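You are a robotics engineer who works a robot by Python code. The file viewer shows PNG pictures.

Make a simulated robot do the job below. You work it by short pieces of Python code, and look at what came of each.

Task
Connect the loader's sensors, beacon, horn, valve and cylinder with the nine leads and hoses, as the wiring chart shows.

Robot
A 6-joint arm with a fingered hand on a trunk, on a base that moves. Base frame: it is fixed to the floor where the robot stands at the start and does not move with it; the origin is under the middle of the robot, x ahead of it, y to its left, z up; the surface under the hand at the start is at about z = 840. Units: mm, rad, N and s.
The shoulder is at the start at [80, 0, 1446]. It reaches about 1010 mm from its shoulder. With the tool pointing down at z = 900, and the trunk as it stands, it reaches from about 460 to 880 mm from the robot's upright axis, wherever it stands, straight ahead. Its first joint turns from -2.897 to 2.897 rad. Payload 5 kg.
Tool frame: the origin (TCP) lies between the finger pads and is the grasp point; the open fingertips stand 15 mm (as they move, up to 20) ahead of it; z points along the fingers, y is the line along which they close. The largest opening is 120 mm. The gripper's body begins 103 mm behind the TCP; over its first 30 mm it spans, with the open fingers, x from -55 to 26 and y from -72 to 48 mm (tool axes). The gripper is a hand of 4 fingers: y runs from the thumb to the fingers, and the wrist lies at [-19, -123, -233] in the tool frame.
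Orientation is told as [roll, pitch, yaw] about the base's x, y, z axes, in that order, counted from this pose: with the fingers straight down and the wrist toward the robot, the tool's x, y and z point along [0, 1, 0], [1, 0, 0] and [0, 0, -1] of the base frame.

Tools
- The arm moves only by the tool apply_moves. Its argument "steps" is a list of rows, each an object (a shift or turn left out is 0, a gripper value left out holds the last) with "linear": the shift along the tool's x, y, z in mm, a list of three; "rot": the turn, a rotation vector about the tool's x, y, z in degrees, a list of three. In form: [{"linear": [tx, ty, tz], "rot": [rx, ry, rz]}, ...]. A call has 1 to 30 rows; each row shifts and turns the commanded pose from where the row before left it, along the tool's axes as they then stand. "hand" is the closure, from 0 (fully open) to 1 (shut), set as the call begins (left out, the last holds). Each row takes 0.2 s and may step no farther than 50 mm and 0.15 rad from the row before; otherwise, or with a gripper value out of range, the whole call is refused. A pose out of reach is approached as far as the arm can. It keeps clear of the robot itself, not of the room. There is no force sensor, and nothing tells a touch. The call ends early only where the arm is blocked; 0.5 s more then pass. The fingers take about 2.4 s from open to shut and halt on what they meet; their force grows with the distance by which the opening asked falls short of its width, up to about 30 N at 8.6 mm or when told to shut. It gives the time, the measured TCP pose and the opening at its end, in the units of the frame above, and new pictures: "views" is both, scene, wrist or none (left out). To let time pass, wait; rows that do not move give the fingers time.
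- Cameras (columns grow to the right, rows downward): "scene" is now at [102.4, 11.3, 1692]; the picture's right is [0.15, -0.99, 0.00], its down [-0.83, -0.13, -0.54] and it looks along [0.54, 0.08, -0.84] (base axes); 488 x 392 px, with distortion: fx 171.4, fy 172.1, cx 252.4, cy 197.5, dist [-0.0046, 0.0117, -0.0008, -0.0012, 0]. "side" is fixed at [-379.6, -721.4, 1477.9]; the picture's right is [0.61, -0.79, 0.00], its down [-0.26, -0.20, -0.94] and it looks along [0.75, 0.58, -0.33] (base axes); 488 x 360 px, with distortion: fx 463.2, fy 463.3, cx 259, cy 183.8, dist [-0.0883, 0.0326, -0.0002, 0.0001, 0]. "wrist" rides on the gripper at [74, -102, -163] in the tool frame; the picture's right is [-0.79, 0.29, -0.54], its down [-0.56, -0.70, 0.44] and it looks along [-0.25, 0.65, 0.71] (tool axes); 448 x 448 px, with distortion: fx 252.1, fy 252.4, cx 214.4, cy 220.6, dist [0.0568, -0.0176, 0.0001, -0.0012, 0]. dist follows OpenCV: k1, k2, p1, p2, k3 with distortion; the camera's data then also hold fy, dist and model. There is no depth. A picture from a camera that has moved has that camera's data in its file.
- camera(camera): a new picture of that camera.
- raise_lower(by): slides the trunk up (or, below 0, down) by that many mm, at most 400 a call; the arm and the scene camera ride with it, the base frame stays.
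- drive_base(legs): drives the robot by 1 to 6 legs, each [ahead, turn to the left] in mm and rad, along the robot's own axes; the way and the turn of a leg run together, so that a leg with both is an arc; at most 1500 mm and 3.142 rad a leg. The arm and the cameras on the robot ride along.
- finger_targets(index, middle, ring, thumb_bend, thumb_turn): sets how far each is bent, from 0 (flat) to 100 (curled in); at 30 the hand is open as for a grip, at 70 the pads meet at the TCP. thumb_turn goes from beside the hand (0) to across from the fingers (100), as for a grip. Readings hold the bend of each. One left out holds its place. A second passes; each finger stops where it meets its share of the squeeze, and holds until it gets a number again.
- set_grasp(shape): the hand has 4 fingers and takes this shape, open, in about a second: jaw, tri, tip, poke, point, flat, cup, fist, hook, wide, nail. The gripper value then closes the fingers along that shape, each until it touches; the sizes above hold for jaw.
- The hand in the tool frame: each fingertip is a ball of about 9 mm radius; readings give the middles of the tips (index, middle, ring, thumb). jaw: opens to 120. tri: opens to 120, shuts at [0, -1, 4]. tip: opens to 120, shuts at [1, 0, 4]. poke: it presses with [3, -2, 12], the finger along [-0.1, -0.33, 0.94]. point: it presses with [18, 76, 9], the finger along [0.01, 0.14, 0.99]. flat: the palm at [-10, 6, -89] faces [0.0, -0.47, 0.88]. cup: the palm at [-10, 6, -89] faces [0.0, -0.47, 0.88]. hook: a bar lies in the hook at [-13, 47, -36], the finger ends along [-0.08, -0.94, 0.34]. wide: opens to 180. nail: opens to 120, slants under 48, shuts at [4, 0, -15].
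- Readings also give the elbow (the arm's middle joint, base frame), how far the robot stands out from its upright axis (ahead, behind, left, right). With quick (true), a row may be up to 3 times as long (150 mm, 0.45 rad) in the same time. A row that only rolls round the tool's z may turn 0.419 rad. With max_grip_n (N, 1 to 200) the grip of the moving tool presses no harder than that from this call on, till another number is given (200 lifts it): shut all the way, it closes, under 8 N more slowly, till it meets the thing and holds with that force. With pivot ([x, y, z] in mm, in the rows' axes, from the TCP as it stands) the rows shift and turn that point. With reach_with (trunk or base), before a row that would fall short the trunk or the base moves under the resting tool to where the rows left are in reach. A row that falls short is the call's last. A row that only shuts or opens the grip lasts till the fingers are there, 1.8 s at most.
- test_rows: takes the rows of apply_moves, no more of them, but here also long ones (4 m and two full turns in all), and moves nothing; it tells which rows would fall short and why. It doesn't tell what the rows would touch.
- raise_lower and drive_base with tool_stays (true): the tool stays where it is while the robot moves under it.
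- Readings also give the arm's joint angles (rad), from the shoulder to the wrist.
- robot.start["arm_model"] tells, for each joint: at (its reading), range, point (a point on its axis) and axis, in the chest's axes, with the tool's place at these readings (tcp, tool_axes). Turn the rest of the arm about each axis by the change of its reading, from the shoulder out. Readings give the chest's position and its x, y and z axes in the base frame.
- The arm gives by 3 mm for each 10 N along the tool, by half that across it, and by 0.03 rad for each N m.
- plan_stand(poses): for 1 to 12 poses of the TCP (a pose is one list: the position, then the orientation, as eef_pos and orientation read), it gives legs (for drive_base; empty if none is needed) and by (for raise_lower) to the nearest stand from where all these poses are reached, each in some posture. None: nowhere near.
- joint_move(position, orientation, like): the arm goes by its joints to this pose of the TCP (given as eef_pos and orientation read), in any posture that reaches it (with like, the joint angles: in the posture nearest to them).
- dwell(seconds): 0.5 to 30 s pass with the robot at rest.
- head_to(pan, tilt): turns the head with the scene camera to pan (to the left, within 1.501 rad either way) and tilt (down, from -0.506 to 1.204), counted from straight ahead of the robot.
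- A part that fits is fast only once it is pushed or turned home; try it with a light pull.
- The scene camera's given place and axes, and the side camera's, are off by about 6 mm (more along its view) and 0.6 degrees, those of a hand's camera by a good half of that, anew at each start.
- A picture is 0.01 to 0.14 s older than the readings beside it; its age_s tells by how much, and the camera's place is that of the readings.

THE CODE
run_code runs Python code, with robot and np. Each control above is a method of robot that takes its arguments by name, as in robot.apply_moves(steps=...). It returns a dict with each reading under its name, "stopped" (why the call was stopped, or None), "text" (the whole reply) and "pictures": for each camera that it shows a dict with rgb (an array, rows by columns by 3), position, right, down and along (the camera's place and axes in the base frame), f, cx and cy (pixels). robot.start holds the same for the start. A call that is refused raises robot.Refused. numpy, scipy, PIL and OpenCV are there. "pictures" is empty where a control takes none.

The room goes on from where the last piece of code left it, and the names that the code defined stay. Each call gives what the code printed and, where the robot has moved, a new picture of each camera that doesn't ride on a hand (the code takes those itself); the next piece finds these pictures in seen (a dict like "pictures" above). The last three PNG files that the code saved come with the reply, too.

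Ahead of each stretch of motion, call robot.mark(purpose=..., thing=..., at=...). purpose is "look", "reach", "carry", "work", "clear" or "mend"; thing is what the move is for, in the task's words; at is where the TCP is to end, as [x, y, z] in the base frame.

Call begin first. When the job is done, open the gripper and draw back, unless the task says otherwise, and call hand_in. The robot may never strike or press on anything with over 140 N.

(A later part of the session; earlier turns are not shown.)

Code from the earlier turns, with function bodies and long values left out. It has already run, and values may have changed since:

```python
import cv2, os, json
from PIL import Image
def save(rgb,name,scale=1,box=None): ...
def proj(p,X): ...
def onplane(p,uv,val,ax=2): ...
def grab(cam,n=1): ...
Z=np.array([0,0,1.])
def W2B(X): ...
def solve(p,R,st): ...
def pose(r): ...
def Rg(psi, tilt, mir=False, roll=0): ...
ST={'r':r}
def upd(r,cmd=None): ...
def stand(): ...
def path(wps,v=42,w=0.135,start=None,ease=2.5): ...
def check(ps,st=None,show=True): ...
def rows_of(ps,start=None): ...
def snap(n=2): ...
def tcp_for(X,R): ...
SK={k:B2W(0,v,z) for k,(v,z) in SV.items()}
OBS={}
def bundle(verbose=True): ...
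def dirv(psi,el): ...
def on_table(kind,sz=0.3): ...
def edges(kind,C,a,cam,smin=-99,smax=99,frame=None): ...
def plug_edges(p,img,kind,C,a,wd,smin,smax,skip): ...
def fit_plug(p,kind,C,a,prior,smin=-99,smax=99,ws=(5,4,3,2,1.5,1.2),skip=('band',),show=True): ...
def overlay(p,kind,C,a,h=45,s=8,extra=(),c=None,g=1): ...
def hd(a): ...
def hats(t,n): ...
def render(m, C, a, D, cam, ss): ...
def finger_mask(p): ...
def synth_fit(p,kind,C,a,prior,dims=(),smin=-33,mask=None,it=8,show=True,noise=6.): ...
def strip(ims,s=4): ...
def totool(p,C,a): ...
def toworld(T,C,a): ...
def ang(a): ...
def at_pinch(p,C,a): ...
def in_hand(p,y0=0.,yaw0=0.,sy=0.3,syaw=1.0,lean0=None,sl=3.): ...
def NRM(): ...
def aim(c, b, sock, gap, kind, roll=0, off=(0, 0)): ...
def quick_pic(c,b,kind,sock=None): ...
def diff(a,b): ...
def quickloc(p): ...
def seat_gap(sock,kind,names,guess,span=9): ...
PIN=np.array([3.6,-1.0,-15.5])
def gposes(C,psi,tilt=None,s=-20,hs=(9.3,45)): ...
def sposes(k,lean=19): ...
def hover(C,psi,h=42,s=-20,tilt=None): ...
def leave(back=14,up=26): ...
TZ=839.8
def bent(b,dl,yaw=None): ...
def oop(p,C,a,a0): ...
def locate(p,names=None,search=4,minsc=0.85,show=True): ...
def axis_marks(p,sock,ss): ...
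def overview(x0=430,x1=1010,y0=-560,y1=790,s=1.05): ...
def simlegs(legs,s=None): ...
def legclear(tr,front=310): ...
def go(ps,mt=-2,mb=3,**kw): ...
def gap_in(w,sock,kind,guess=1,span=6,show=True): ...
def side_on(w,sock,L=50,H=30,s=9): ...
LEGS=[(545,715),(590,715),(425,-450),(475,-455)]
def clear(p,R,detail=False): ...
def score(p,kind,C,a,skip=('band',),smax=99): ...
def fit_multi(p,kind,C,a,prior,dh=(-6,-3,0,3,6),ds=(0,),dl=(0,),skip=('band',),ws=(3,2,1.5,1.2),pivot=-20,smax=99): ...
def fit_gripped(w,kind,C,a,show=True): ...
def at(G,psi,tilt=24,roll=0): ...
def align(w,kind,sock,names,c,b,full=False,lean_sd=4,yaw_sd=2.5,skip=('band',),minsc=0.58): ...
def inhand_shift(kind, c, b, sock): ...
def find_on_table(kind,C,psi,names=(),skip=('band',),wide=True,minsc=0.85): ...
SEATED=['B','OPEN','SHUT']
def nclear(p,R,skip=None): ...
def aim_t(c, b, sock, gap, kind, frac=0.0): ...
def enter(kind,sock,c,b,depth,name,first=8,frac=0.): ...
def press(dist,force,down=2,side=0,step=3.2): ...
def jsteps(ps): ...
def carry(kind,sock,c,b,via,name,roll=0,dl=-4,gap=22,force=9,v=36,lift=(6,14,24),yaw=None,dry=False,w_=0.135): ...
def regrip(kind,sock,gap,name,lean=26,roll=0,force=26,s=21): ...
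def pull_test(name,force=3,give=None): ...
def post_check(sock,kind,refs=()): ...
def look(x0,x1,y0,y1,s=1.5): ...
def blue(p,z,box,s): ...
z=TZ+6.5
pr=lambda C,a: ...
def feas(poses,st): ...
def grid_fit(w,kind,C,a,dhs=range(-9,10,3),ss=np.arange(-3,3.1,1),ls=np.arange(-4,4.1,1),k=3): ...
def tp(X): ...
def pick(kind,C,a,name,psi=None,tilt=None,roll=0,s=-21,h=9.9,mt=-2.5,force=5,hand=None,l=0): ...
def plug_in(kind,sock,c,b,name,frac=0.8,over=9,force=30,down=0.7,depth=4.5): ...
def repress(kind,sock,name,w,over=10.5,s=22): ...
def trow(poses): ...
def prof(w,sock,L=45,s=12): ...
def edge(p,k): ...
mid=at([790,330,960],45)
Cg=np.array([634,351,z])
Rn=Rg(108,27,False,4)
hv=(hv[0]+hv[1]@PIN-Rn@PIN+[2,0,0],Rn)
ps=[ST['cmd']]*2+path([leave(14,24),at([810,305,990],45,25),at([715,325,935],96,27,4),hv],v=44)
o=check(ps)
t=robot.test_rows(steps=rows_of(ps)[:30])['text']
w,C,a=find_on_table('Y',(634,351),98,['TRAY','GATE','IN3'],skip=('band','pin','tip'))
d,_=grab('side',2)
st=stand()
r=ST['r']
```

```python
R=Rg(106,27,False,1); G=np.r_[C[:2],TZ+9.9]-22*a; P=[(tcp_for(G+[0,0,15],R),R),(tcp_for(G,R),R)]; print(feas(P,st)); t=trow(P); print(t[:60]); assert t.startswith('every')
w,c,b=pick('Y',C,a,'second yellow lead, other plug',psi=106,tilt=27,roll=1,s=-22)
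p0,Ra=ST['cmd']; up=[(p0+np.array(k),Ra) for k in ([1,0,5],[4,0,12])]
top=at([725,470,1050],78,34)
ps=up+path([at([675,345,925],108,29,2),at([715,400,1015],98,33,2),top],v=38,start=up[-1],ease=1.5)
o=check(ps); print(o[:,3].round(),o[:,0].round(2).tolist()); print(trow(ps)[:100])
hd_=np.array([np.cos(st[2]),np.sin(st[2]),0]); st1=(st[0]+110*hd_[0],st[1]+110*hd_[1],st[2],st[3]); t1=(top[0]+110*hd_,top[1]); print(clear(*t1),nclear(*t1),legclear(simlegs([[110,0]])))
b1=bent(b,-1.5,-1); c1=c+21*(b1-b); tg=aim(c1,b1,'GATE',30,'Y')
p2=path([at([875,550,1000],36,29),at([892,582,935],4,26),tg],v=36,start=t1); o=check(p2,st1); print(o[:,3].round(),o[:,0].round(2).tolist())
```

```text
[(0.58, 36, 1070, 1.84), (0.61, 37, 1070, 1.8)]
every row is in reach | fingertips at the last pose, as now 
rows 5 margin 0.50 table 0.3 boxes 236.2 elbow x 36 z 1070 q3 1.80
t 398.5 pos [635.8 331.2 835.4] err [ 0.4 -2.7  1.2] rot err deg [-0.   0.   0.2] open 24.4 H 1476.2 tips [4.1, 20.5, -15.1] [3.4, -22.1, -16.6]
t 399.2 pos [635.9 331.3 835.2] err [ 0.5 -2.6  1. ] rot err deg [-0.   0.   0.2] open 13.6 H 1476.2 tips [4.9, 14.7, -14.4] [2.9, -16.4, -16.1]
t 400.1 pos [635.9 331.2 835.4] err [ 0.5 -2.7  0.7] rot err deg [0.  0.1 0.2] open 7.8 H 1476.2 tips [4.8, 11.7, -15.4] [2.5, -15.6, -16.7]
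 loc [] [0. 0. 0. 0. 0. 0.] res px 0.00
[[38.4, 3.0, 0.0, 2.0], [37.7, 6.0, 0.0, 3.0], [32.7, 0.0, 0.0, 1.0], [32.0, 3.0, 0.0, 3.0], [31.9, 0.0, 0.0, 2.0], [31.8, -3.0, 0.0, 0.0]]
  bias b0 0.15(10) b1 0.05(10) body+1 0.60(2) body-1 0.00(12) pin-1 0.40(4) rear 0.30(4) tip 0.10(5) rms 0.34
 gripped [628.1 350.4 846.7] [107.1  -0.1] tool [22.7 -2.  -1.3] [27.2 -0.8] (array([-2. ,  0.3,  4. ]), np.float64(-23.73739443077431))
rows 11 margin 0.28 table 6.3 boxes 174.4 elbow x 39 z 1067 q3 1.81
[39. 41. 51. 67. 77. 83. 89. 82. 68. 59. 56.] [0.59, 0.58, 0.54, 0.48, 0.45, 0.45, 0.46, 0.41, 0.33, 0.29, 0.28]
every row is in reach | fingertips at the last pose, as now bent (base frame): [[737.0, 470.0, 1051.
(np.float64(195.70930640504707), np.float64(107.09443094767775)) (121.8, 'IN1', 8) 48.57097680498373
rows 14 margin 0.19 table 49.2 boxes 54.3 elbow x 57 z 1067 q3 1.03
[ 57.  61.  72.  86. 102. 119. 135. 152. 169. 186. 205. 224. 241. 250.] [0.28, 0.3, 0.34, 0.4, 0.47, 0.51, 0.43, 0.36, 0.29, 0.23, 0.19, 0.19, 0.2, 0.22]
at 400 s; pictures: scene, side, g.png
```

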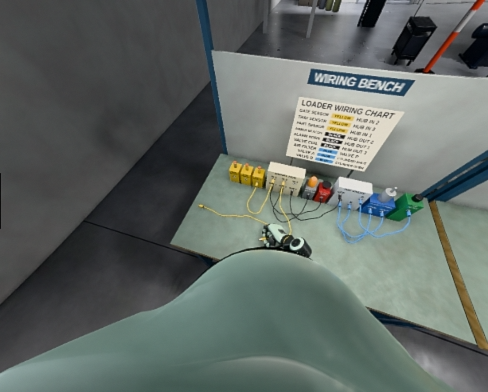

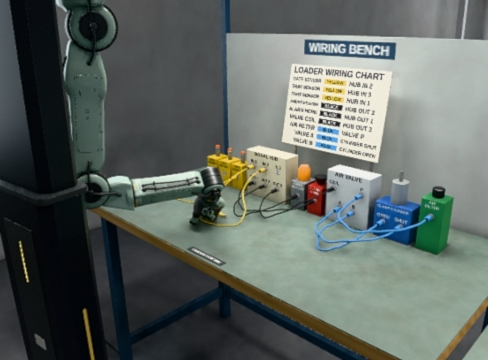

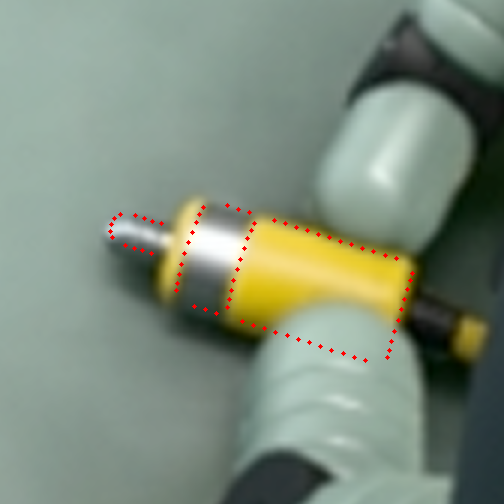

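```python
robot.mark(purpose='carry',thing='second yellow lead',at=tg[0].tolist())
go(ps,hand=1.0,max_grip_n=13,mt=-2.5)
r=upd(robot.drive_base(legs=[[110,0]])); print(stand(),r['eef_pos'],r['stopped'])
assert not r['stopped']
go(path([at([875,550,1000],36,29),at([892,582,935],4,26),tg],v=36)); err=pose(ST['r'])[0]-tg[0]
w=snap(); save(w['rgb'],'w.png',1.3); cprev=ST['cmd']
c,b=align(w,'Y','GATE',['GATE','TRAY','IN3'],c1,b1,minsc=0.6)
Image.fromarray(overview()).save('b.png')
```

```text
rows 11 margin 0.28 table 6.3 boxes 174.4 elbow x 39 z 1067 q3 1.81
t 402.9 pos [ 727.2  474.4 1034.2] err [ 0.  -1.  -0.9] rot err deg [ 0.2 -0.1 -0.2] open 6.4 H 1476.2 tips [5.7, 9.6, -15.4] [2.7, -14.6, -17.1]
(327.0, 318.3, np.float64(0.043611604944547445), 1477.0) [837.3, 479.2, 1035.3] None
rows 14 margin 0.19 table 49.2 boxes 54.3 elbow x 54 z 1068 q3 1.04
t 408.1 pos [915.9 579.9 883.4] err [ 0.4 -0.8  0.2] rot err deg [-0.1  0.1  0.2] open 5.7 H 1477.0 tips [5.8, 10.9, -15.0] [4.3, -14.9, -16.7]
132 {'GATE': (0.9, [-0.7, 0.8]), 'TRAY': (0.82, [-0.5, 0.4]), 'IN3': (0.7, [2.2, 4.4])}
 loc ['GATE', 'TRAY', 'IN3'] [-0.8 -0.8  1.4 -8.   1.1 13.4] res px 1.14
  bias b0 -0.10(10) b1 0.00(10) body+1 0.75(2) body-1 0.00(12) pin+1 -0.90(3) pin-1 -0.20(4) rear -0.10(4) tip 0.10(5) rms 0.37
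 plug [-5.1  3.8] tool [23.8 -1.7 -1.5] [21.8 -0.4] (array([-2.4,  0.4,  5.9]), np.float64(-22.74003474958722)) tip-socket [-29.5  -0.2   1.8]
at 408 s; pictures: scene, side, w.png, a.png, b.png
```

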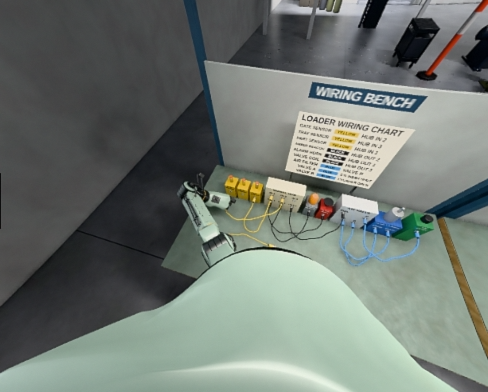

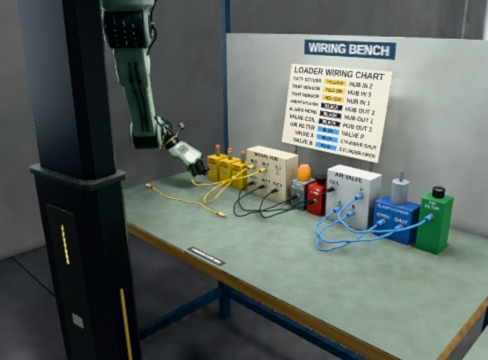

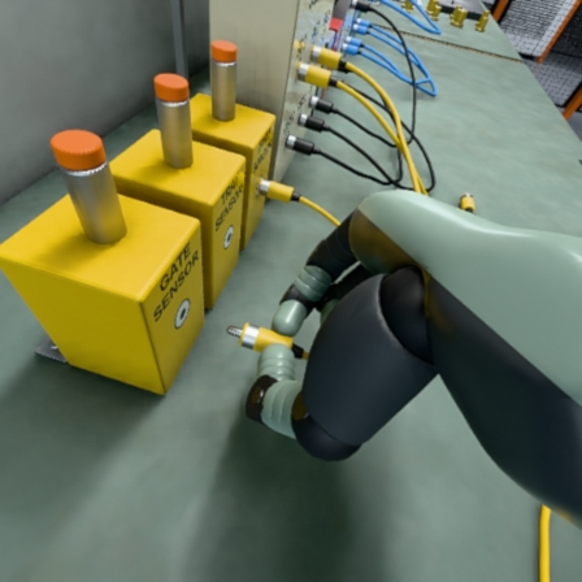

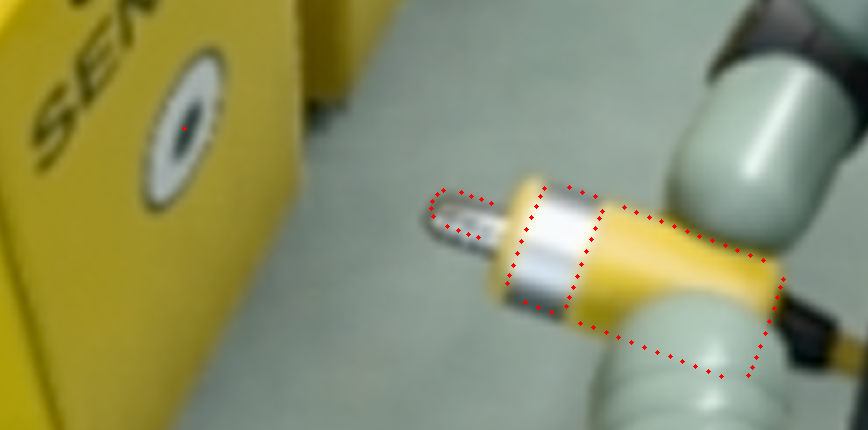

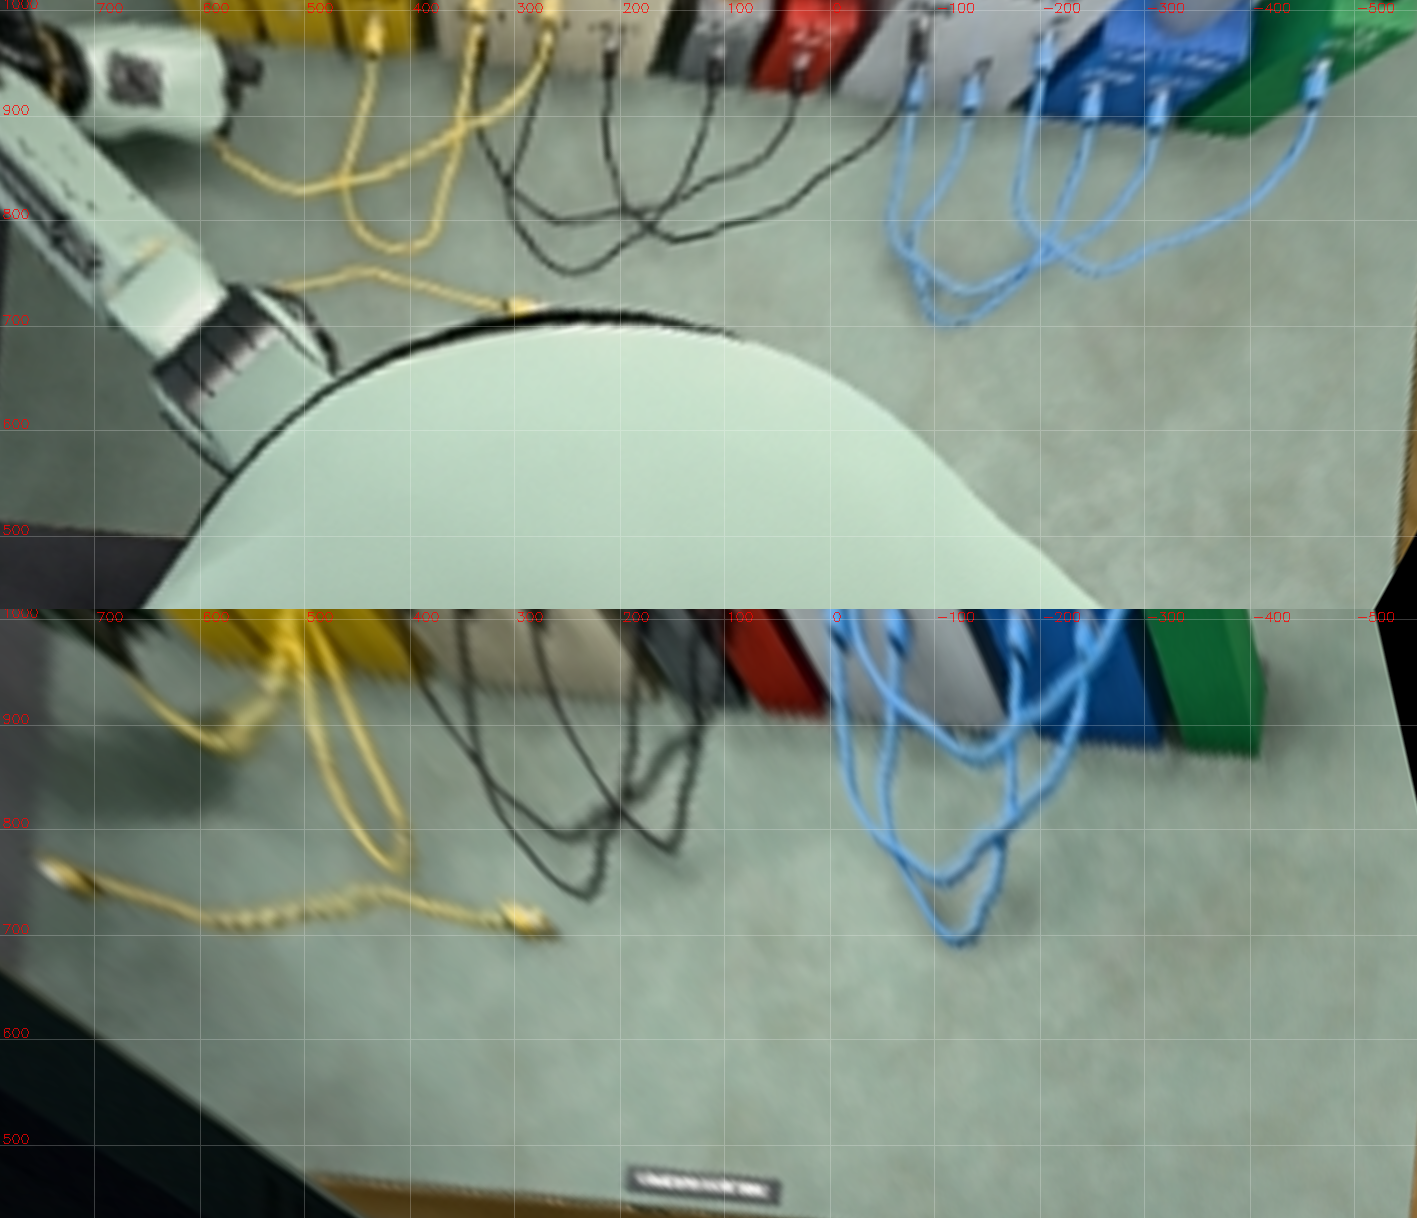

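```python
OBS.pop((w['id'],'IN3'),None)
c,b=align(w,'Y','GATE',['GATE','TRAY'],c,b,minsc=0.6)
C_,a_=toworld(w['T'],c,b); res=[]
for dl,dy in ((0,0),(3,-1),(0,-3),(4,-3)):
    b_=bent(b,dl,ang(b)[1]+dy); c_=c+22*(b_-b)
    C2,a2=fit_plug(w,'Y',*toworld(w['T'],c_,b_),in_hand(w,0.4,-2,sy=0.4,syaw=2.5,lean0=24,sl=4),ws=(1.5,1.2,1.0),skip=('band',)); cc,bb=totool(w,C2,a2)
    print(hd(a2),cc,ang(bb),at_pinch(w,C2,a2)[0],W2B(C2+9.7*a2)-W2B(SK['GATE'])); res.append((C2,a2))
Image.fromarray(np.hstack([overlay(w,'Y',*res[i],30,9,c=(204,262),g=1) for i in (0,3)])).save('a.png')
```

```text
132 {'GATE': (0.9, [-0.7, 0.8]), 'TRAY': (0.82, [-0.5, 0.4])}
 loc ['GATE', 'TRAY'] [-0.2 -0.8  0.   0.4 -0.1 -0.5] res px 0.06
  bias b0 -0.10(10) b1 0.00(10) body+1 0.75(2) body-1 0.00(12) pin+1 -0.90(3) pin-1 -0.20(4) rear -0.30(3) tip 0.00(5) rms 0.37
 plug [-5.8  4.2] tool [23.9 -1.8 -1.6] [21.4 -0.6] (array([-2.3,  0.5,  6. ]), np.float64(-22.742580640995687)) tip-socket [-28.9  -0.6   0.7]
  bias b0 -0.10(10) b1 -0.05(10) body+1 0.75(2) body-1 0.00(12) pin+1 -0.90(3) pin-1 -0.20(4) rear -0.10(4) tip 0.00(5) rms 0.37
[-5.6  4.3] [23.9 -1.8 -1.6] [21.3 -0.7] [-2.3  0.4  6. ] [-28.9  -0.5   0.8]
  bias b0 -0.10(10) b1 -0.15(10) body+1 -0.20(1) body-1 0.10(12) pin+1 0.20(4) pin-1 -0.90(3) rear -0.10(4) tip -0.30(5) rms 0.44
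[-4.1 -1. ] [22.9 -2.5 -0.2] [26.5 -2.2] [-2.7  0.4  5.4] [-29.2   0.3  -1.9]
  bias b0 -0.10(10) b1 -0.15(10) body+1 -0.20(1) body-1 0.15(12) pin+1 0.20(4) pin-1 -1.00(3) rear -0.10(4) tip -0.30(5) rms 0.44
[-4.1 -0.9] [22.9 -2.5 -0.2] [26.5 -2.2] [-2.7  0.4  5.5] [-29.2   0.3  -1.9]
  bias b0 -0.10(10) b1 -0.10(10) body+1 -0.20(1) body-1 0.20(12) pin+1 0.00(4) pin-1 -0.80(3) rear -0.05(4) tip -0.40(5) rms 0.43
[-3.7 -0.7] [22.9 -2.7 -0.3] [26.2 -2.6] [-2.7  0.4  5.4] [-29.1   0.6  -1.7]
at 408 s; pictures: a.png
```

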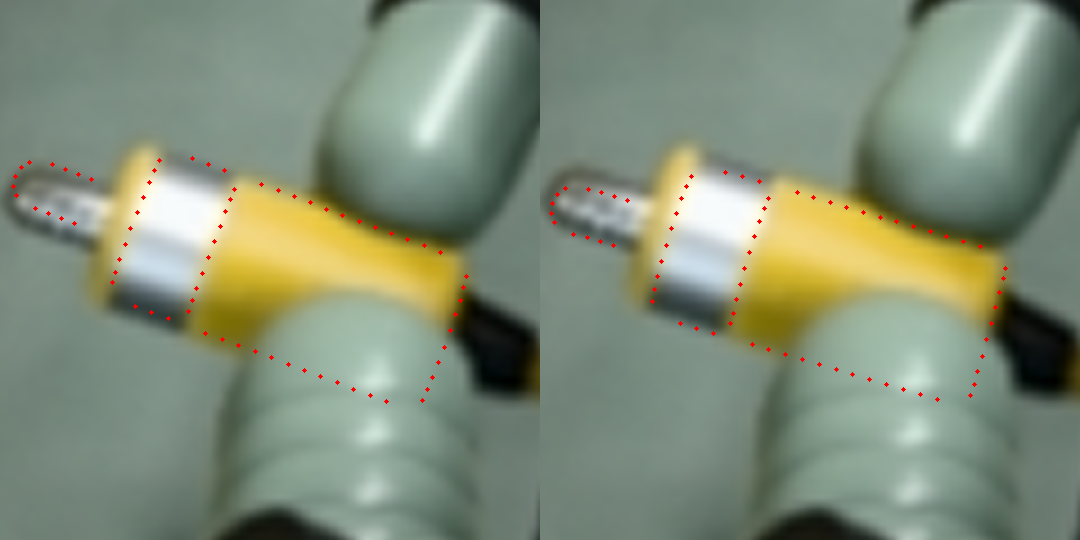

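```python
C_=0.55*res[0][0]+0.45*res[3][0]; a_=0.55*res[0][1]+0.45*res[3][1]; a_/=np.linalg.norm(a_); c,b=totool(w,C_,a_)
ST['cmd']=(0.5*(w['T'][0]+cprev[0]),w['T'][1])
fin=aim_t(c,b,'GATE',-19.7,'Y',0.8); print(nclear(*fin),clear(*fin),solve(*fin,stand())[0].round(2))
w,gap,ok=plug_in('Y','GATE',c,b,'second yellow lead',frac=0.8,down=-1.8,over=10,depth=4.0)
```

```text
(89.4, 'PART', 2) (np.float64(50.24651380485693), np.float64(5.102540389086103)) [-0.7  0.6  0.   0.8 -0.7 -1.7  2.5]
rows 7 margin 0.22 table 49.3 boxes 20.8 elbow x 252 z 1139 q3 0.89
t 410.0 pos [948.7 577.3 883.2] err [ 0.4 -0.2 -1. ] rot err deg [0.1 0.1 0.2] open 5.6 H 1477.0 tips [5.1, 10.7, -14.2] [4.3, -14.9, -16.7]
 loc [] [0. 0. 0. 0. 0. 0.] res px 0.00
 slid 0.5 (support 13) face-socket [-6.8  0.2 -1.5] chest 0.0002
rows 8 margin 0.27 table 50.8 boxes 4.0 elbow x 282 z 1160 q3 0.82
t 411.9 pos [957.3 577.4 884.6] err [-7.6  1.6 -2.4] rot err deg [-0.1  0.2  0.3] open 4.5 H 1477.0 tips [5.1, 10.7, -14.2] [0.7, -14.5, -17.1]
 loc [] [0. 0. 0. 0. 0. 0.] res px 0.00
 slid 3.8 (support 12) face-socket [-0.5  0.8  0.3] chest 0.002
at 412 s; pictures: scene, side, b.png, a.png
```

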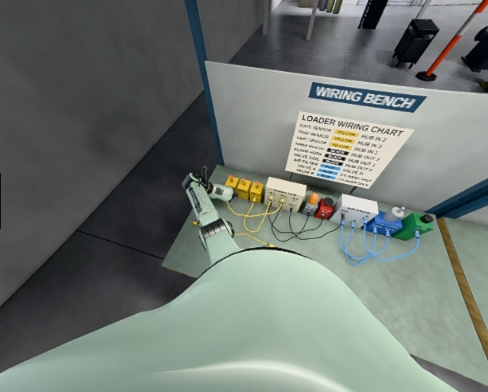

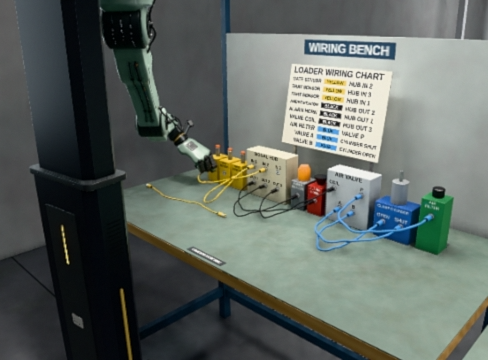

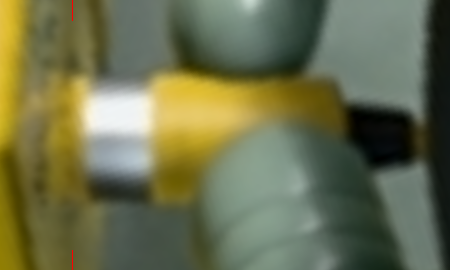

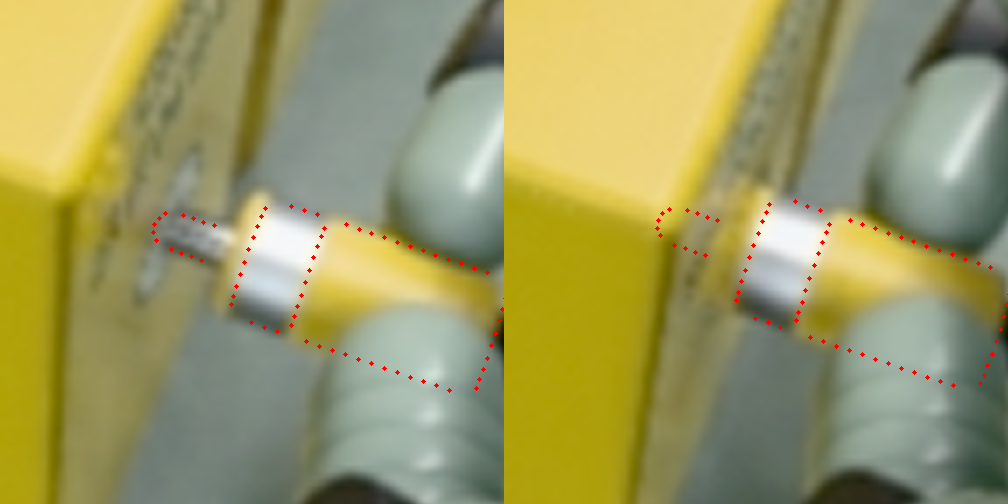

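```python
pull_test('second yellow lead',give=7.5); w=post_check('GATE','Y',[('PART','Y')]); ST['cmd']=w['T']
print(edge(w,'GATE'),edge(w,'PART')); Image.fromarray(np.vstack([side_on(w,'GATE',50,30,10),side_on(w,'PART',50,30,10)])).save('b.png')
SEATED.append('GATE'); st=stand(); print(st)
for x in (740,765,790):
    for y in (560,600,640):
        print(x,y,[feas(gposes((x,y),psi,hs=(45,)),st)[0][:2] for psi in (80,95,110,125)])
print(feas(gposes((766,745),85),st),feas(sposes('IN3',22),st),feas(sposes('TRAY',22),st))
for G in ([770,700,1080],[775,660,1300],[785,560,1270]):
    print(G)
    for tl in (42,) if G[2]<1100 else (55,66):
      for rl in (0,-12):
        row=[]
        for psi in (75,90,105,120,135):
            q,m,el=solve(*at(G,psi,tl,rl),st); row.append(None if q is None else '%.2f/%d'%(m,el[0]))
        print('  tilt',tl,'roll',rl,row)
look(680,1000,180,790,1.2)
```

```text
t 413.3 pos [955.  577.6 885.7] err [ 2.   0.7 -1.3] rot err deg [ 0.1 -0.1  0.1] open 5.0 H 1476.6 tips [6.1, 11.1, -13.3] [3.3, -15.6, -16.2]
 chest -0.0002
 loc [] [0. 0. 0. 0. 0. 0.] res px 0.00
  GATE face-socket [-0.4  0.7 -0. ]
 pinch (array([-2.5, -0.1,  5.6]), np.float64(-22.179225475891894))
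  PART face-socket [-0.6  1.4  0. ]
(np.float64(8.83), np.float64(30.25)) (np.float64(8.67), np.float64(30.5))
(328.3, 318.0, np.float64(0.04331190153421704), 1476.6)
740 560 [(0.54, -13), (0.56, -12), (0.61, 11), (0.7, 50)]
740 600 [(0.58, 13), (0.59, 9), (0.64, 27), (0.72, 61)]
740 640 [(0.64, 39), (0.64, 33), (0.68, 46), (0.76, 75)]
765 560 [(0.58, 1), (0.6, 7), (0.66, 35), (0.76, 75)]
765 600 [(0.62, 25), (0.64, 27), (0.69, 48), (0.78, 84)]
765 640 [(0.68, 49), (0.68, 48), (0.73, 65), (0.82, 97)]
790 560 [(0.62, 18), (0.65, 29), (0.72, 58), (0.75, 99)]
790 600 [(0.66, 40), (0.68, 46), (0.74, 70), (0.81, 107)]
790 640 [(0.72, 62), (0.73, 65), (0.78, 85), (0.87, 119)]
[(0.97, 104, 1069, 1.59), (0.86, 103, 1069, 1.7)] [(0.39, 173, 1078, 1.77), (0.35, 111, 1068, 1.95)] [(0.28, 259, 1126, 1.12), (0.17, 209, 1101, 1.33)]
[770, 700, 1080]
  tilt 42 roll 0 ['0.36/93', '0.35/94', '0.41/113', '0.51/147', '0.45/188']
  tilt 42 roll -12 ['0.39/78', '0.36/69', '0.40/80', '0.49/112', '0.63/157']
[775, 660, 1300]
  tilt 55 roll 0 ['-0.04/184', '0.00/206', '0.11/234', '0.21/265', '0.15/297']
  tilt 55 roll -12 ['-0.04/149', '-0.02/166', '0.08/196', '0.23/232', '0.31/270']
  tilt 66 roll 0 ['-0.04/142', '0.01/164', '0.14/199', '0.31/238', '0.26/278']
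  tilt 66 roll -12 ['-0.02/112', '0.02/130', '0.13/166', '0.30/210', '0.40/255']
[785, 560, 1270]
  tilt 55 roll 0 ['-0.13/142', '-0.04/169', '0.10/205', '0.15/242', '0.05/279']
  tilt 55 roll -12 ['-0.14/93', '-0.06/120', '0.07/162', '0.24/207', '0.20/251']
  tilt 66 roll 0 ['-0.11/85', '-0.00/123', '0.15/170', '0.27/217', '0.14/261']
  tilt 66 roll -12 ['-0.08/46', '0.01/84', '0.15/136', '0.33/189', '0.26/239']
at 413 s; pictures: scene, side, b.png, a.png
```

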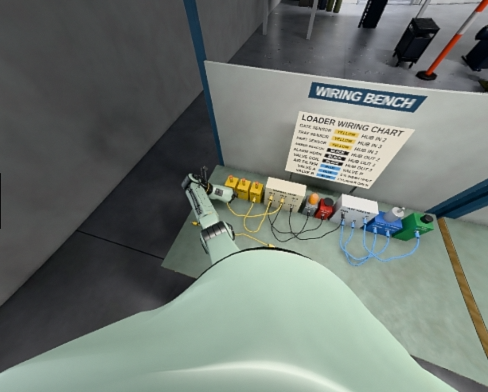

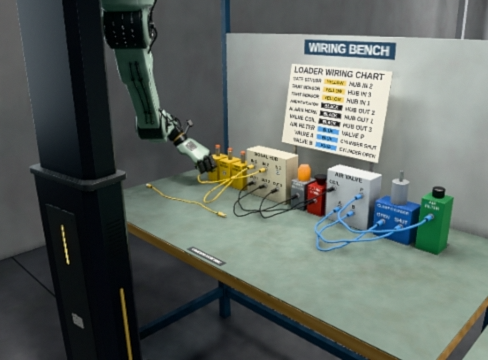

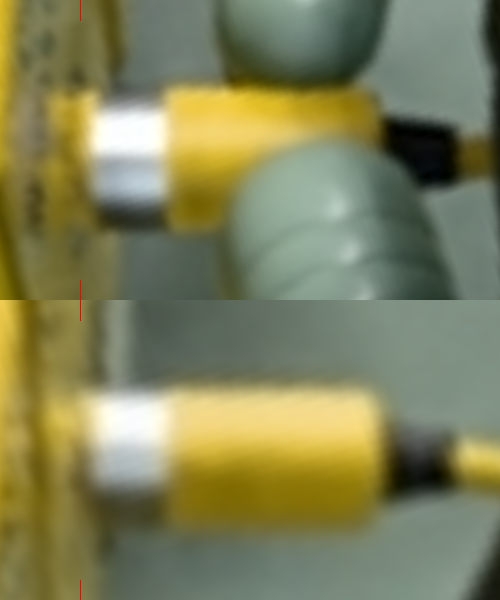

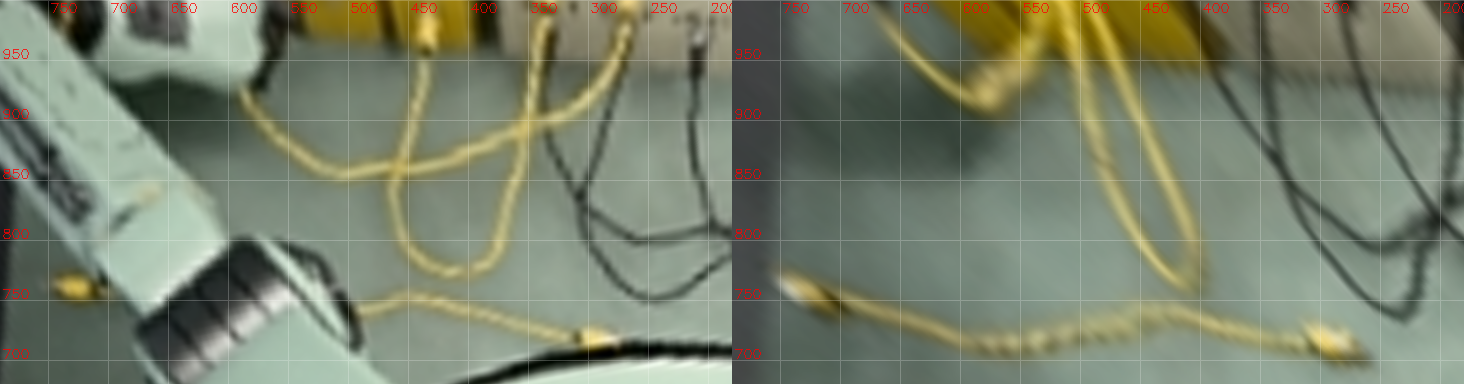

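```python
Cg=np.array([764,746,z]); hv=hover(Cg,85,36)
ps=[ST['cmd']]*2+path([leave(14,24),at([860,640,945],30,25),hv],v=42)
o=check(ps); print(o[:,0].round(2).tolist()); print(min(nclear(*x) for x in ps[2:])); jsteps(ps)
t=robot.test_rows(steps=rows_of(ps)[:30])['text']; print(t[:60]); assert t.startswith('every')
robot.mark(purpose='reach',thing='last yellow lead',at=hv[0].tolist())
go(ps,hand=0.8,max_grip_n=5,mb=2)
w,C,a=find_on_table('Y',(764,746),85,[],skip=('band','pin','tip'))
```

```text
rows 17 margin 0.19 table 35.6 boxes 15.0 elbow x 96 z 1069 q3 0.88
[0.28, 0.28, 0.22, 0.19, 0.2, 0.24, 0.28, 0.33, 0.39, 0.45, 0.52, 0.6, 0.69, 0.77, 0.82, 0.83, 0.84]
(10.2, 'GATE', 4)
 max joint step [0.04, 0.08, 0.0, 0.16, 0.05, 0.09, 0.12] q5 range -1.82 -1.08
every row is in reach
fingertips at the last pose, as now be
rows 17 margin 0.19 table 35.6 boxes 15.0 elbow x 96 z 1069 q3 0.88
t 418.2 pos [744.7 733.8 871.3] err [-0.   2.4  1.8] rot err deg [-0.3 -0.2 -0.3] open 24.7 H 1476.6 tips [4.2, 22.2, -15.4] [3.1, -21.2, -16.5]
 loc [] [0. 0. 0. 0. 0. 0.] res px 0.00
  bias b0 0.05(6) b1 -0.20(10) body-1 0.00(12) rear 0.30(10) rms 0.23
 plug [759.7 745.  846.3] [85.4 -0. ]
at 418 s; pictures: scene, side, a.png
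```

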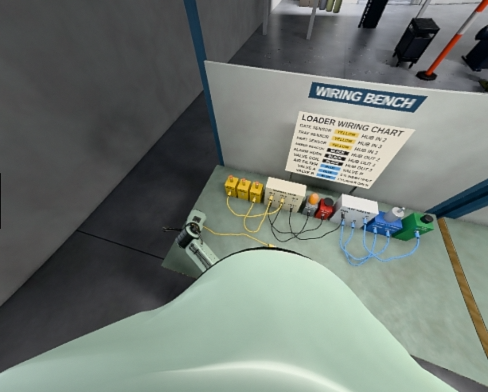

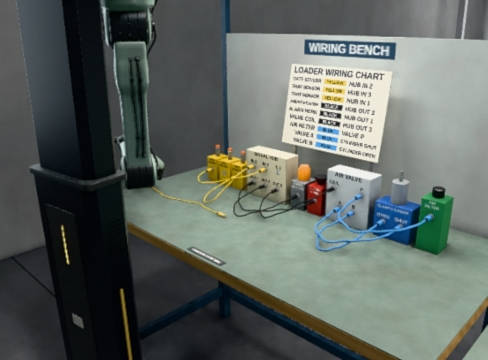

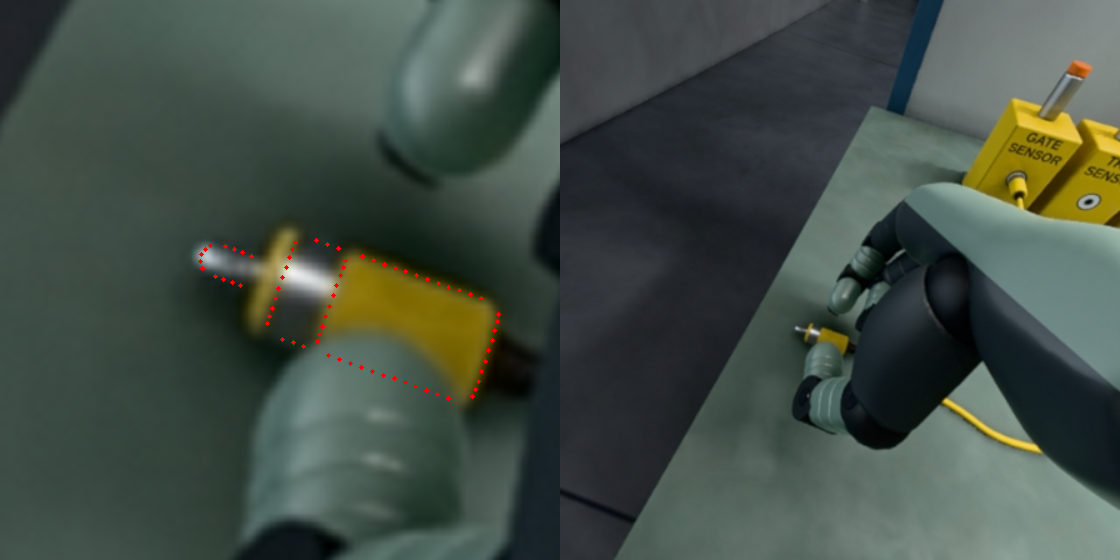

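```python
w,c,b=pick('Y',C,a,'last yellow lead',s=-22)
p0,Ra=ST['cmd']; up=[(p0+k*Z,Ra) for k in (6,14,26)]
top=at([797,672,1296],116,65,-6)
ps=up+path([at([760,715,1010],94,37),at([775,695,1180],108,54,-3),top],v=34,start=up[-1],ease=2.5)
o=check(ps); print(o[:,0].round(2).tolist(),o[:,3].round()); print(trow(ps)[:60])
b1=bent(b,-3,-1); c1=c+21*(b1-b); tg=aim(c1,b1,'IN3',30,'Y')
for G,tl in (([815,520,1268],64),([835,405,1222],58),([850,310,1150],48),([865,240,1060],36)):
    print(G)
    for rl in (0,-12):
        row=[]
        for psi in (0,15,30,45,60,75,90,105,120):
            q,m,el=solve(*at(G,psi,tl,rl),st); row.append(None if q is None else '%.2f/%d'%(m,el[0]))
        print('  roll',rl,row)
print(feas([tg],st))
```

```text
rows 6 margin 0.85 table 0.2 boxes 179.4 elbow x 98 z 1069 q3 1.61
t 419.6 pos [759.5 725.4 834.2] err [ 0.3 -0.6  0.1] rot err deg [ 0.4  0.4 -0.2] open 24.8 H 1476.3 tips [4.0, 21.3, -14.7] [3.1, -21.2, -16.5]
t 420.3 pos [759.4 725.5 833.9] err [ 0.2 -0.5 -0.2] rot err deg [ 0.4  0.4 -0.2] open 15.5 H 1476.3 tips [5.1, 14.0, -14.6] [3.3, -18.1, -17.7]
t 421.2 pos [759.2 725.1 833.3] err [ 0.  -0.9 -1.3] rot err deg [ 0.3  0.3 -0.2] open 8.4 H 1476.2 tips [4.0, 11.5, -15.0] [2.9, -16.8, -16.9]
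 loc [] [0. 0. 0. 0. 0. 0.] res px 0.00
[[30.4, 3.0, -1.0, 3.0], [29.1, 0.0, -2.0, 2.0], [28.6, 6.0, -1.0, 4.0], [27.9, 0.0, -1.0, 2.0], [26.8, 3.0, -1.0, 2.0], [25.5, 6.0, -1.0, 3.0]]
  bias b0 0.10(10) b1 -0.15(10) body+1 0.90(1) body-1 0.00(12) rear 0.30(6) tip 0.00(5) rms 0.24
 gripped [757.2 743.8 846.4] [87.4 -0. ] tool [22.3 -3.5 -4.7] [24.3 -2.2] (array([-1. , -0. ,  2.3]), np.float64(-21.839508795950984))
rows 18 margin 0.29 table 5.1 boxes 175.8 elbow x 87 z 1067 q3 1.63
[0.94, 0.91, 0.87, 0.83, 0.75, 0.66, 0.57, 0.5, 0.44, 0.39, 0.35, 0.32, 0.3, 0.29, 0.29, 0.3, 0.32, 0.32] [ 99.  99.  99.  97.  92.  89.  87.  88.  92.  99. 110. 124. 142. 163. 186. 207. 221. 228.]
every row is in reach | fingertips at the last pose, as now 
[815, 520, 1268]
  roll 0 ['0.07/161', '0.15/138', '0.00/116', '-0.10/95', '-0.12/89', '-0.06/112', '0.06/152', '0.23/197', '0.20/241']
  roll -12 ['0.14/153', '0.21/126', '0.05/98', '-0.05/69', '-0.09/52', '-0.05/70', '0.07/114', '0.23/165', '0.34/215']
[835, 405, 1222]
  roll 0 ['0.16/133', '0.02/96', '-0.08/62', '-0.10/49', '-0.05/70', '0.06/111', '0.21/156', '0.18/199', '0.04/242']
  roll -12 ['0.23/122', '0.08/80', '-0.03/37', '-0.07/10', '-0.04/26', '0.06/72', '0.20/122', '0.32/171', '0.17/218']
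[850, 310, 1150]
  roll 0 ['0.17/95', '0.07/57', '0.03/36', '0.04/46', '0.12/79', '0.24/118', '0.24/158', '0.09/198', '-0.04/237']
  roll -12 ['0.24/86', '0.13/38', '0.06/3', '0.06/3', '0.12/37', '0.23/83', '0.38/128', '0.23/171', '0.07/215']
[865, 240, 1060]
  roll 0 ['0.34/87', '0.27/58', '0.24/48', '0.27/60', '0.34/88', '0.45/121', '0.30/155', '0.16/191', '0.02/227']
  roll -12 ['0.41/80', '0.32/38', '0.27/14', '0.27/20', '0.33/49', '0.43/87', '0.47/126', '0.29/165', '0.12/205']
[(0.33, 134, 1071, 1.89)]
at 421 s; pictures: scene, side, g.png
```

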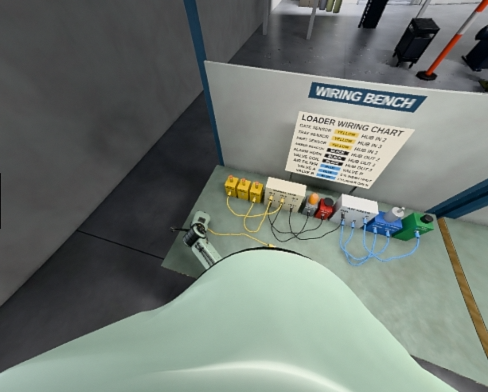

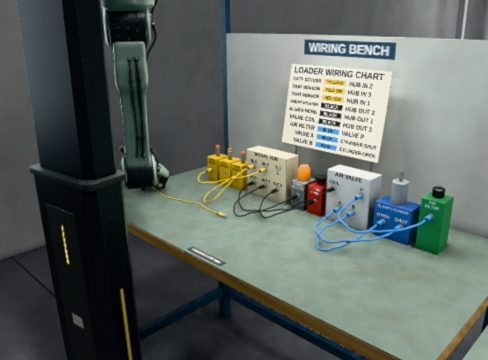

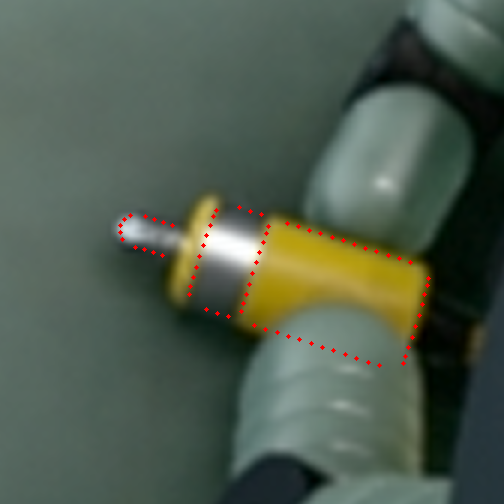

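```python
robot.mark(purpose='carry',thing='last yellow lead',at=tg[0].tolist())
go(ps,hand=1.0,max_grip_n=13,mt=-2.5)
ims=[];ims2=[]
for i in range(2):
    d,_=grab('side',1); s_,_=grab('scene',1)
    ims.append(cv2.resize(d['rgb'][130:230,130:250].astype(np.uint8),None,fx=5,fy=5,interpolation=cv2.INTER_CUBIC)); ims2.append(cv2.resize(s_['rgb'][190:265,180:280].astype(np.uint8),None,fx=6,fy=6,interpolation=cv2.INTER_CUBIC))
Image.fromarray(np.vstack([np.hstack(ims),np.hstack(ims2)])).save('a.png')
for X in ([790,630,840],[790,630,860],[790,590,840],[750,630,840]): print(X,(proj(d,X)[0]-[130,130])*5,(proj(s_,X)[0]-[180,190])*6+[0,500])
```

```text
rows 18 margin 0.29 table 5.1 boxes 175.8 elbow x 87 z 1067 q3 1.63
t 425.3 pos [ 792.2  684.8 1285.1] err [-1.1  0.7 -1.2] rot err deg [-0.3  0.   0.2] open 5.9 H 1476.2 tips [5.0, 10.3, -13.4] [3.5, -16.3, -16.5]
[790, 630, 840] [204.3 295.5] [199.2 689.9]
[790, 630, 860] [202.7 272.2] [195.  680.6]
[790, 590, 840] [238.3 306. ] [240.2 697.6]
[750, 630, 840] [166.6 309.1] [185.4 729.2]
at 426 s; pictures: scene, side, a.png
```

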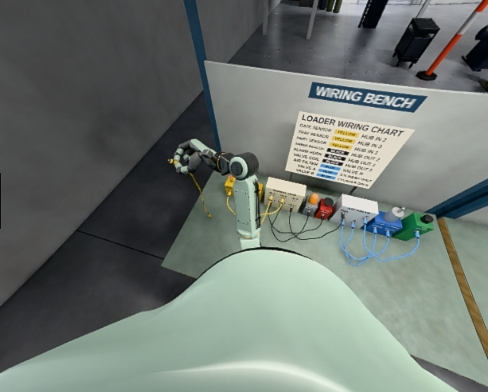

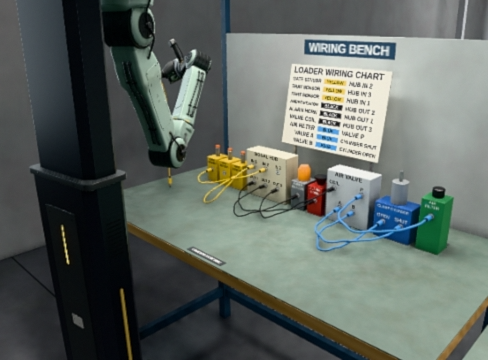

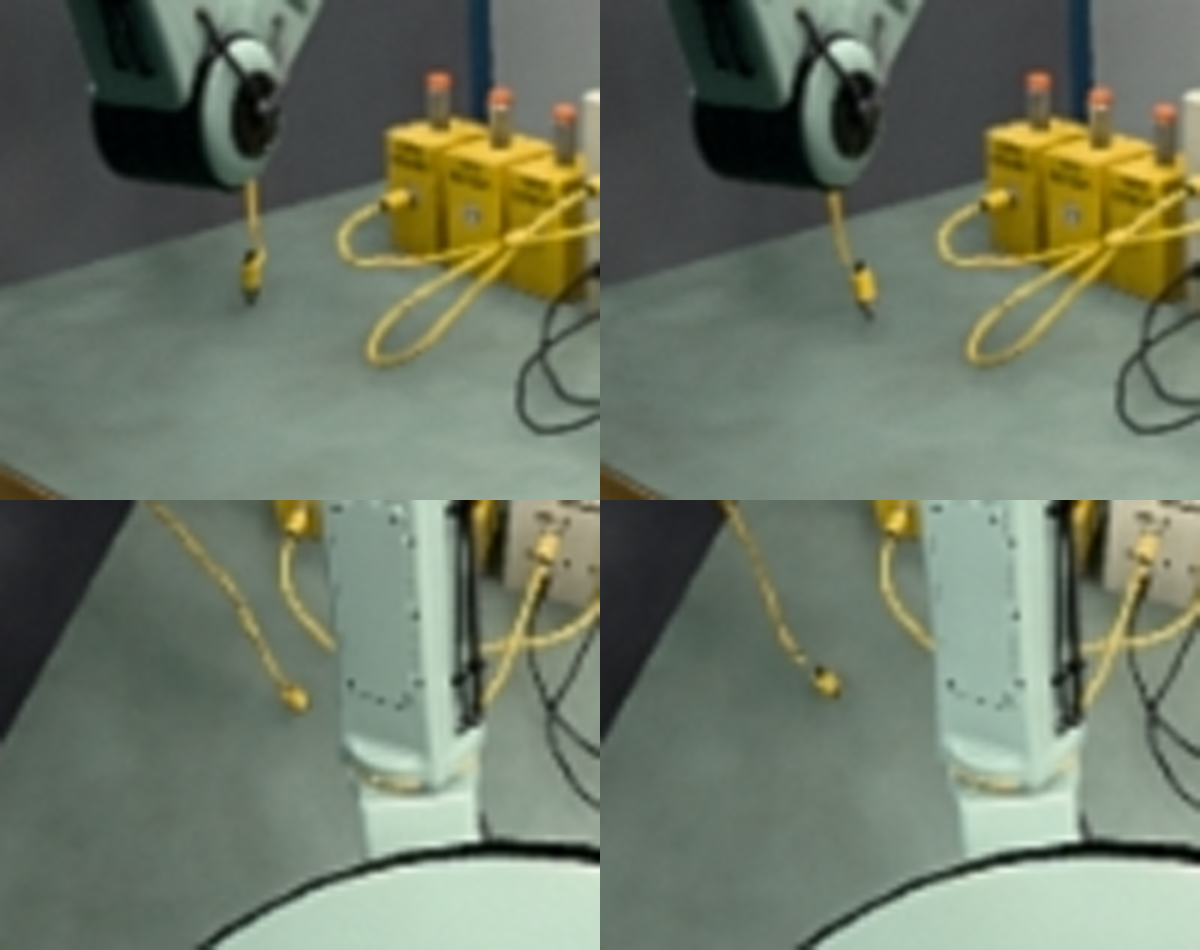

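```python
def ypos(p,box):
    x0,y0,x1,y1=box; im=p['rgb'][y0:y1,x0:x1].astype(float); m=np.clip((im[...,0]+im[...,1])/2-im[...,2]-35,0,None)
    m=cv2.GaussianBlur(m,(0,0),1.3); v,u=np.unravel_index(m.argmax(),m.shape); return u+x0,v+y0
import time
out=[]
for i in range(24):
    d,_=grab('side',1); out.append(ypos(d,(135,168,195,205)))
print(out)
ims=[];ims2=[]
for i in range(2):
    d,_=grab('side',1); s_,_=grab('scene',1)
    ims.append(cv2.resize(d['rgb'][130:230,130:250].astype(np.uint8),None,fx=5,fy=5,interpolation=cv2.INTER_CUBIC)); ims2.append(cv2.resize(s_['rgb'][190:265,180:280].astype(np.uint8),None,fx=6,fy=6,interpolation=cv2.INTER_CUBIC))
Image.fromarray(np.vstack([np.hstack(ims),np.hstack(ims2)])).save('a.png')
```

```text
[(np.int64(180), np.int64(183)), (np.int64(180), np.int64(183)), (np.int64(180), np.int64(183)), (np.int64(180), np.int64(183)), (np.int64(180), np.int64(183)), (np.int64(180), np.int64(183)), (np.int64(180), np.int64(183)), (np.int64(180), np.int64(183)), (np.int64(180), np.int64(183)), (np.int64(180), np.int64(183)), (np.int64(180), np.int64(183)), (np.int64(180), np.int64(183)), (np.int64(180), np.int64(183)), (np.int64(180), np.int64(183)), (np.int64(180), np.int64(183)), (np.int64(180), np.int64(183)), (np.int64(180), np.int64(183)), (np.int64(180), np.int64(183)), (np.int64(180), np.int64(183)), (np.int64(180), np.int64(183)), (np.int64(180), np.int64(183)), (np.int64(180), np.int64(183)), (np.int64(180), np.int64(183)), (np.int64(180), np.int64(183))]
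at 428 s; pictures: a.png
```

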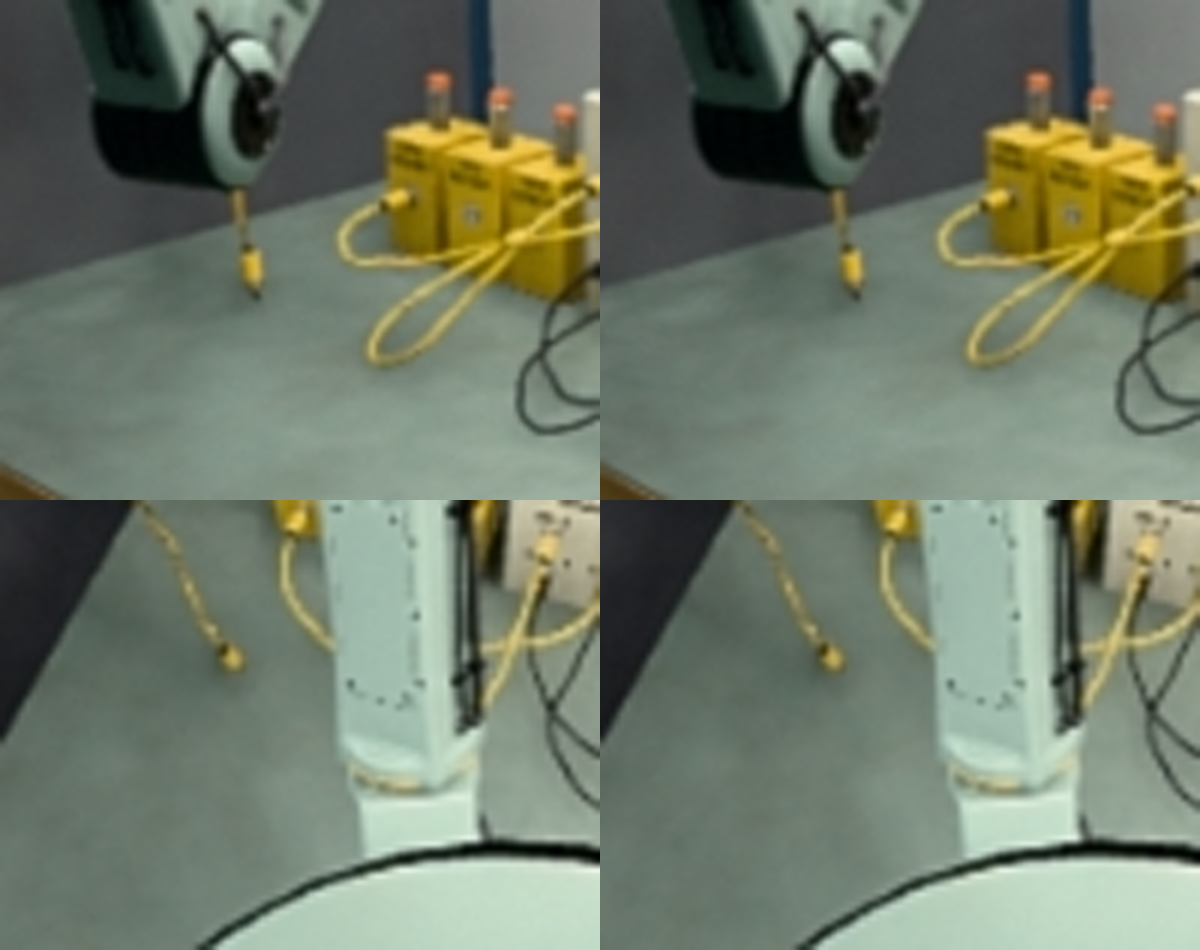

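```python
s1=at([768,660,1297],116,65,-6)
pa=path([s1],v=12,ease=1.5)[:-1]
pb=path([at([772,615,1278],115,65,-7),at([795,520,1253],110,63,-8),at([826,410,1212],97,57,-6),at([848,312,1145],80,47,-3),at([864,240,1058],52,36),at([868,218,1003],17,28),tg],v=38,start=pa[-1],ease=2.0)
ps=pa+pb; o=check(ps); print(o[:,0].round(2).tolist(),o[:,3].round()); print(min((nclear(*x) for x in ps),key=lambda t:t[0])); jsteps(ps)
t=trow(ps[:30]); print(t[:60],len(ps)); assert t.startswith('every')
go(ps,hand=1.0,max_grip_n=13); w=snap(); save(w['rgb'],'w.png',1.3); cprev=ST['cmd']
c,b=align(w,'Y','IN3',['IN3'],c1,b1,minsc=0.6,lean_sd=6)
Image.fromarray(overview()).save('b.png')
```

```text
rows 27 margin 0.21 table 112.3 boxes 49.9 elbow x 54 z 1067 q3 1.90
[0.3, 0.27, 0.24, 0.23, 0.22, 0.21, 0.23, 0.24, 0.24, 0.25, 0.26, 0.26, 0.27, 0.28, 0.28, 0.28, 0.29, 0.3, 0.3, 0.31, 0.33, 0.36, 0.42, 0.48, 0.42, 0.36, 0.33] [224. 217. 211. 201. 182. 172. 168. 163. 158. 153. 147. 139. 131. 121. 108.  95.  83.  72.  61.  55.  54.  58.  68.  87. 109. 125. 134.]
(22.5, 'IN2', 5)
 max joint step [0.1, 0.05, 0.0, 0.08, 0.17, 0.1, 0.18] q5 range -1.68 -1.27
every row is in reach | fingertips at the last pose, as now  27
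rows 27 margin 0.21 table 112.3 boxes 49.9 elbow x 54 z 1067 q3 1.90
t 434.0 pos [883.3 217.  948.7] err [2.  0.4 2.7] rot err deg [-0.1 -0.4  0.3] open 4.5 H 1476.2 tips [5.0, 10.3, -13.4] [3.9, -15.8, -15.8]
138 {'IN3': (0.71, [-0.7, 0.4])}
 loc ['IN3'] [-0.4 -0.4  0.2  0.  -0.  -0.1] res px 0.01
  bias b0 -0.25(10) b1 -0.20(10) body+1 -0.30(1) body-1 0.25(12) pin+1 0.10(4) pin-1 -1.10(2) rear -0.40(4) tip 0.10(5) rms 0.54
 plug [-4.9  6.3] tool [22.4 -2.8 -2.6] [15.4 -1.2] (array([-1.8,  0.4,  6.6]), np.float64(-20.488318610421967)) tip-socket [-28.2  -0.6   0.6]
at 434 s; pictures: scene, side, w.png, a.png, b.png
```

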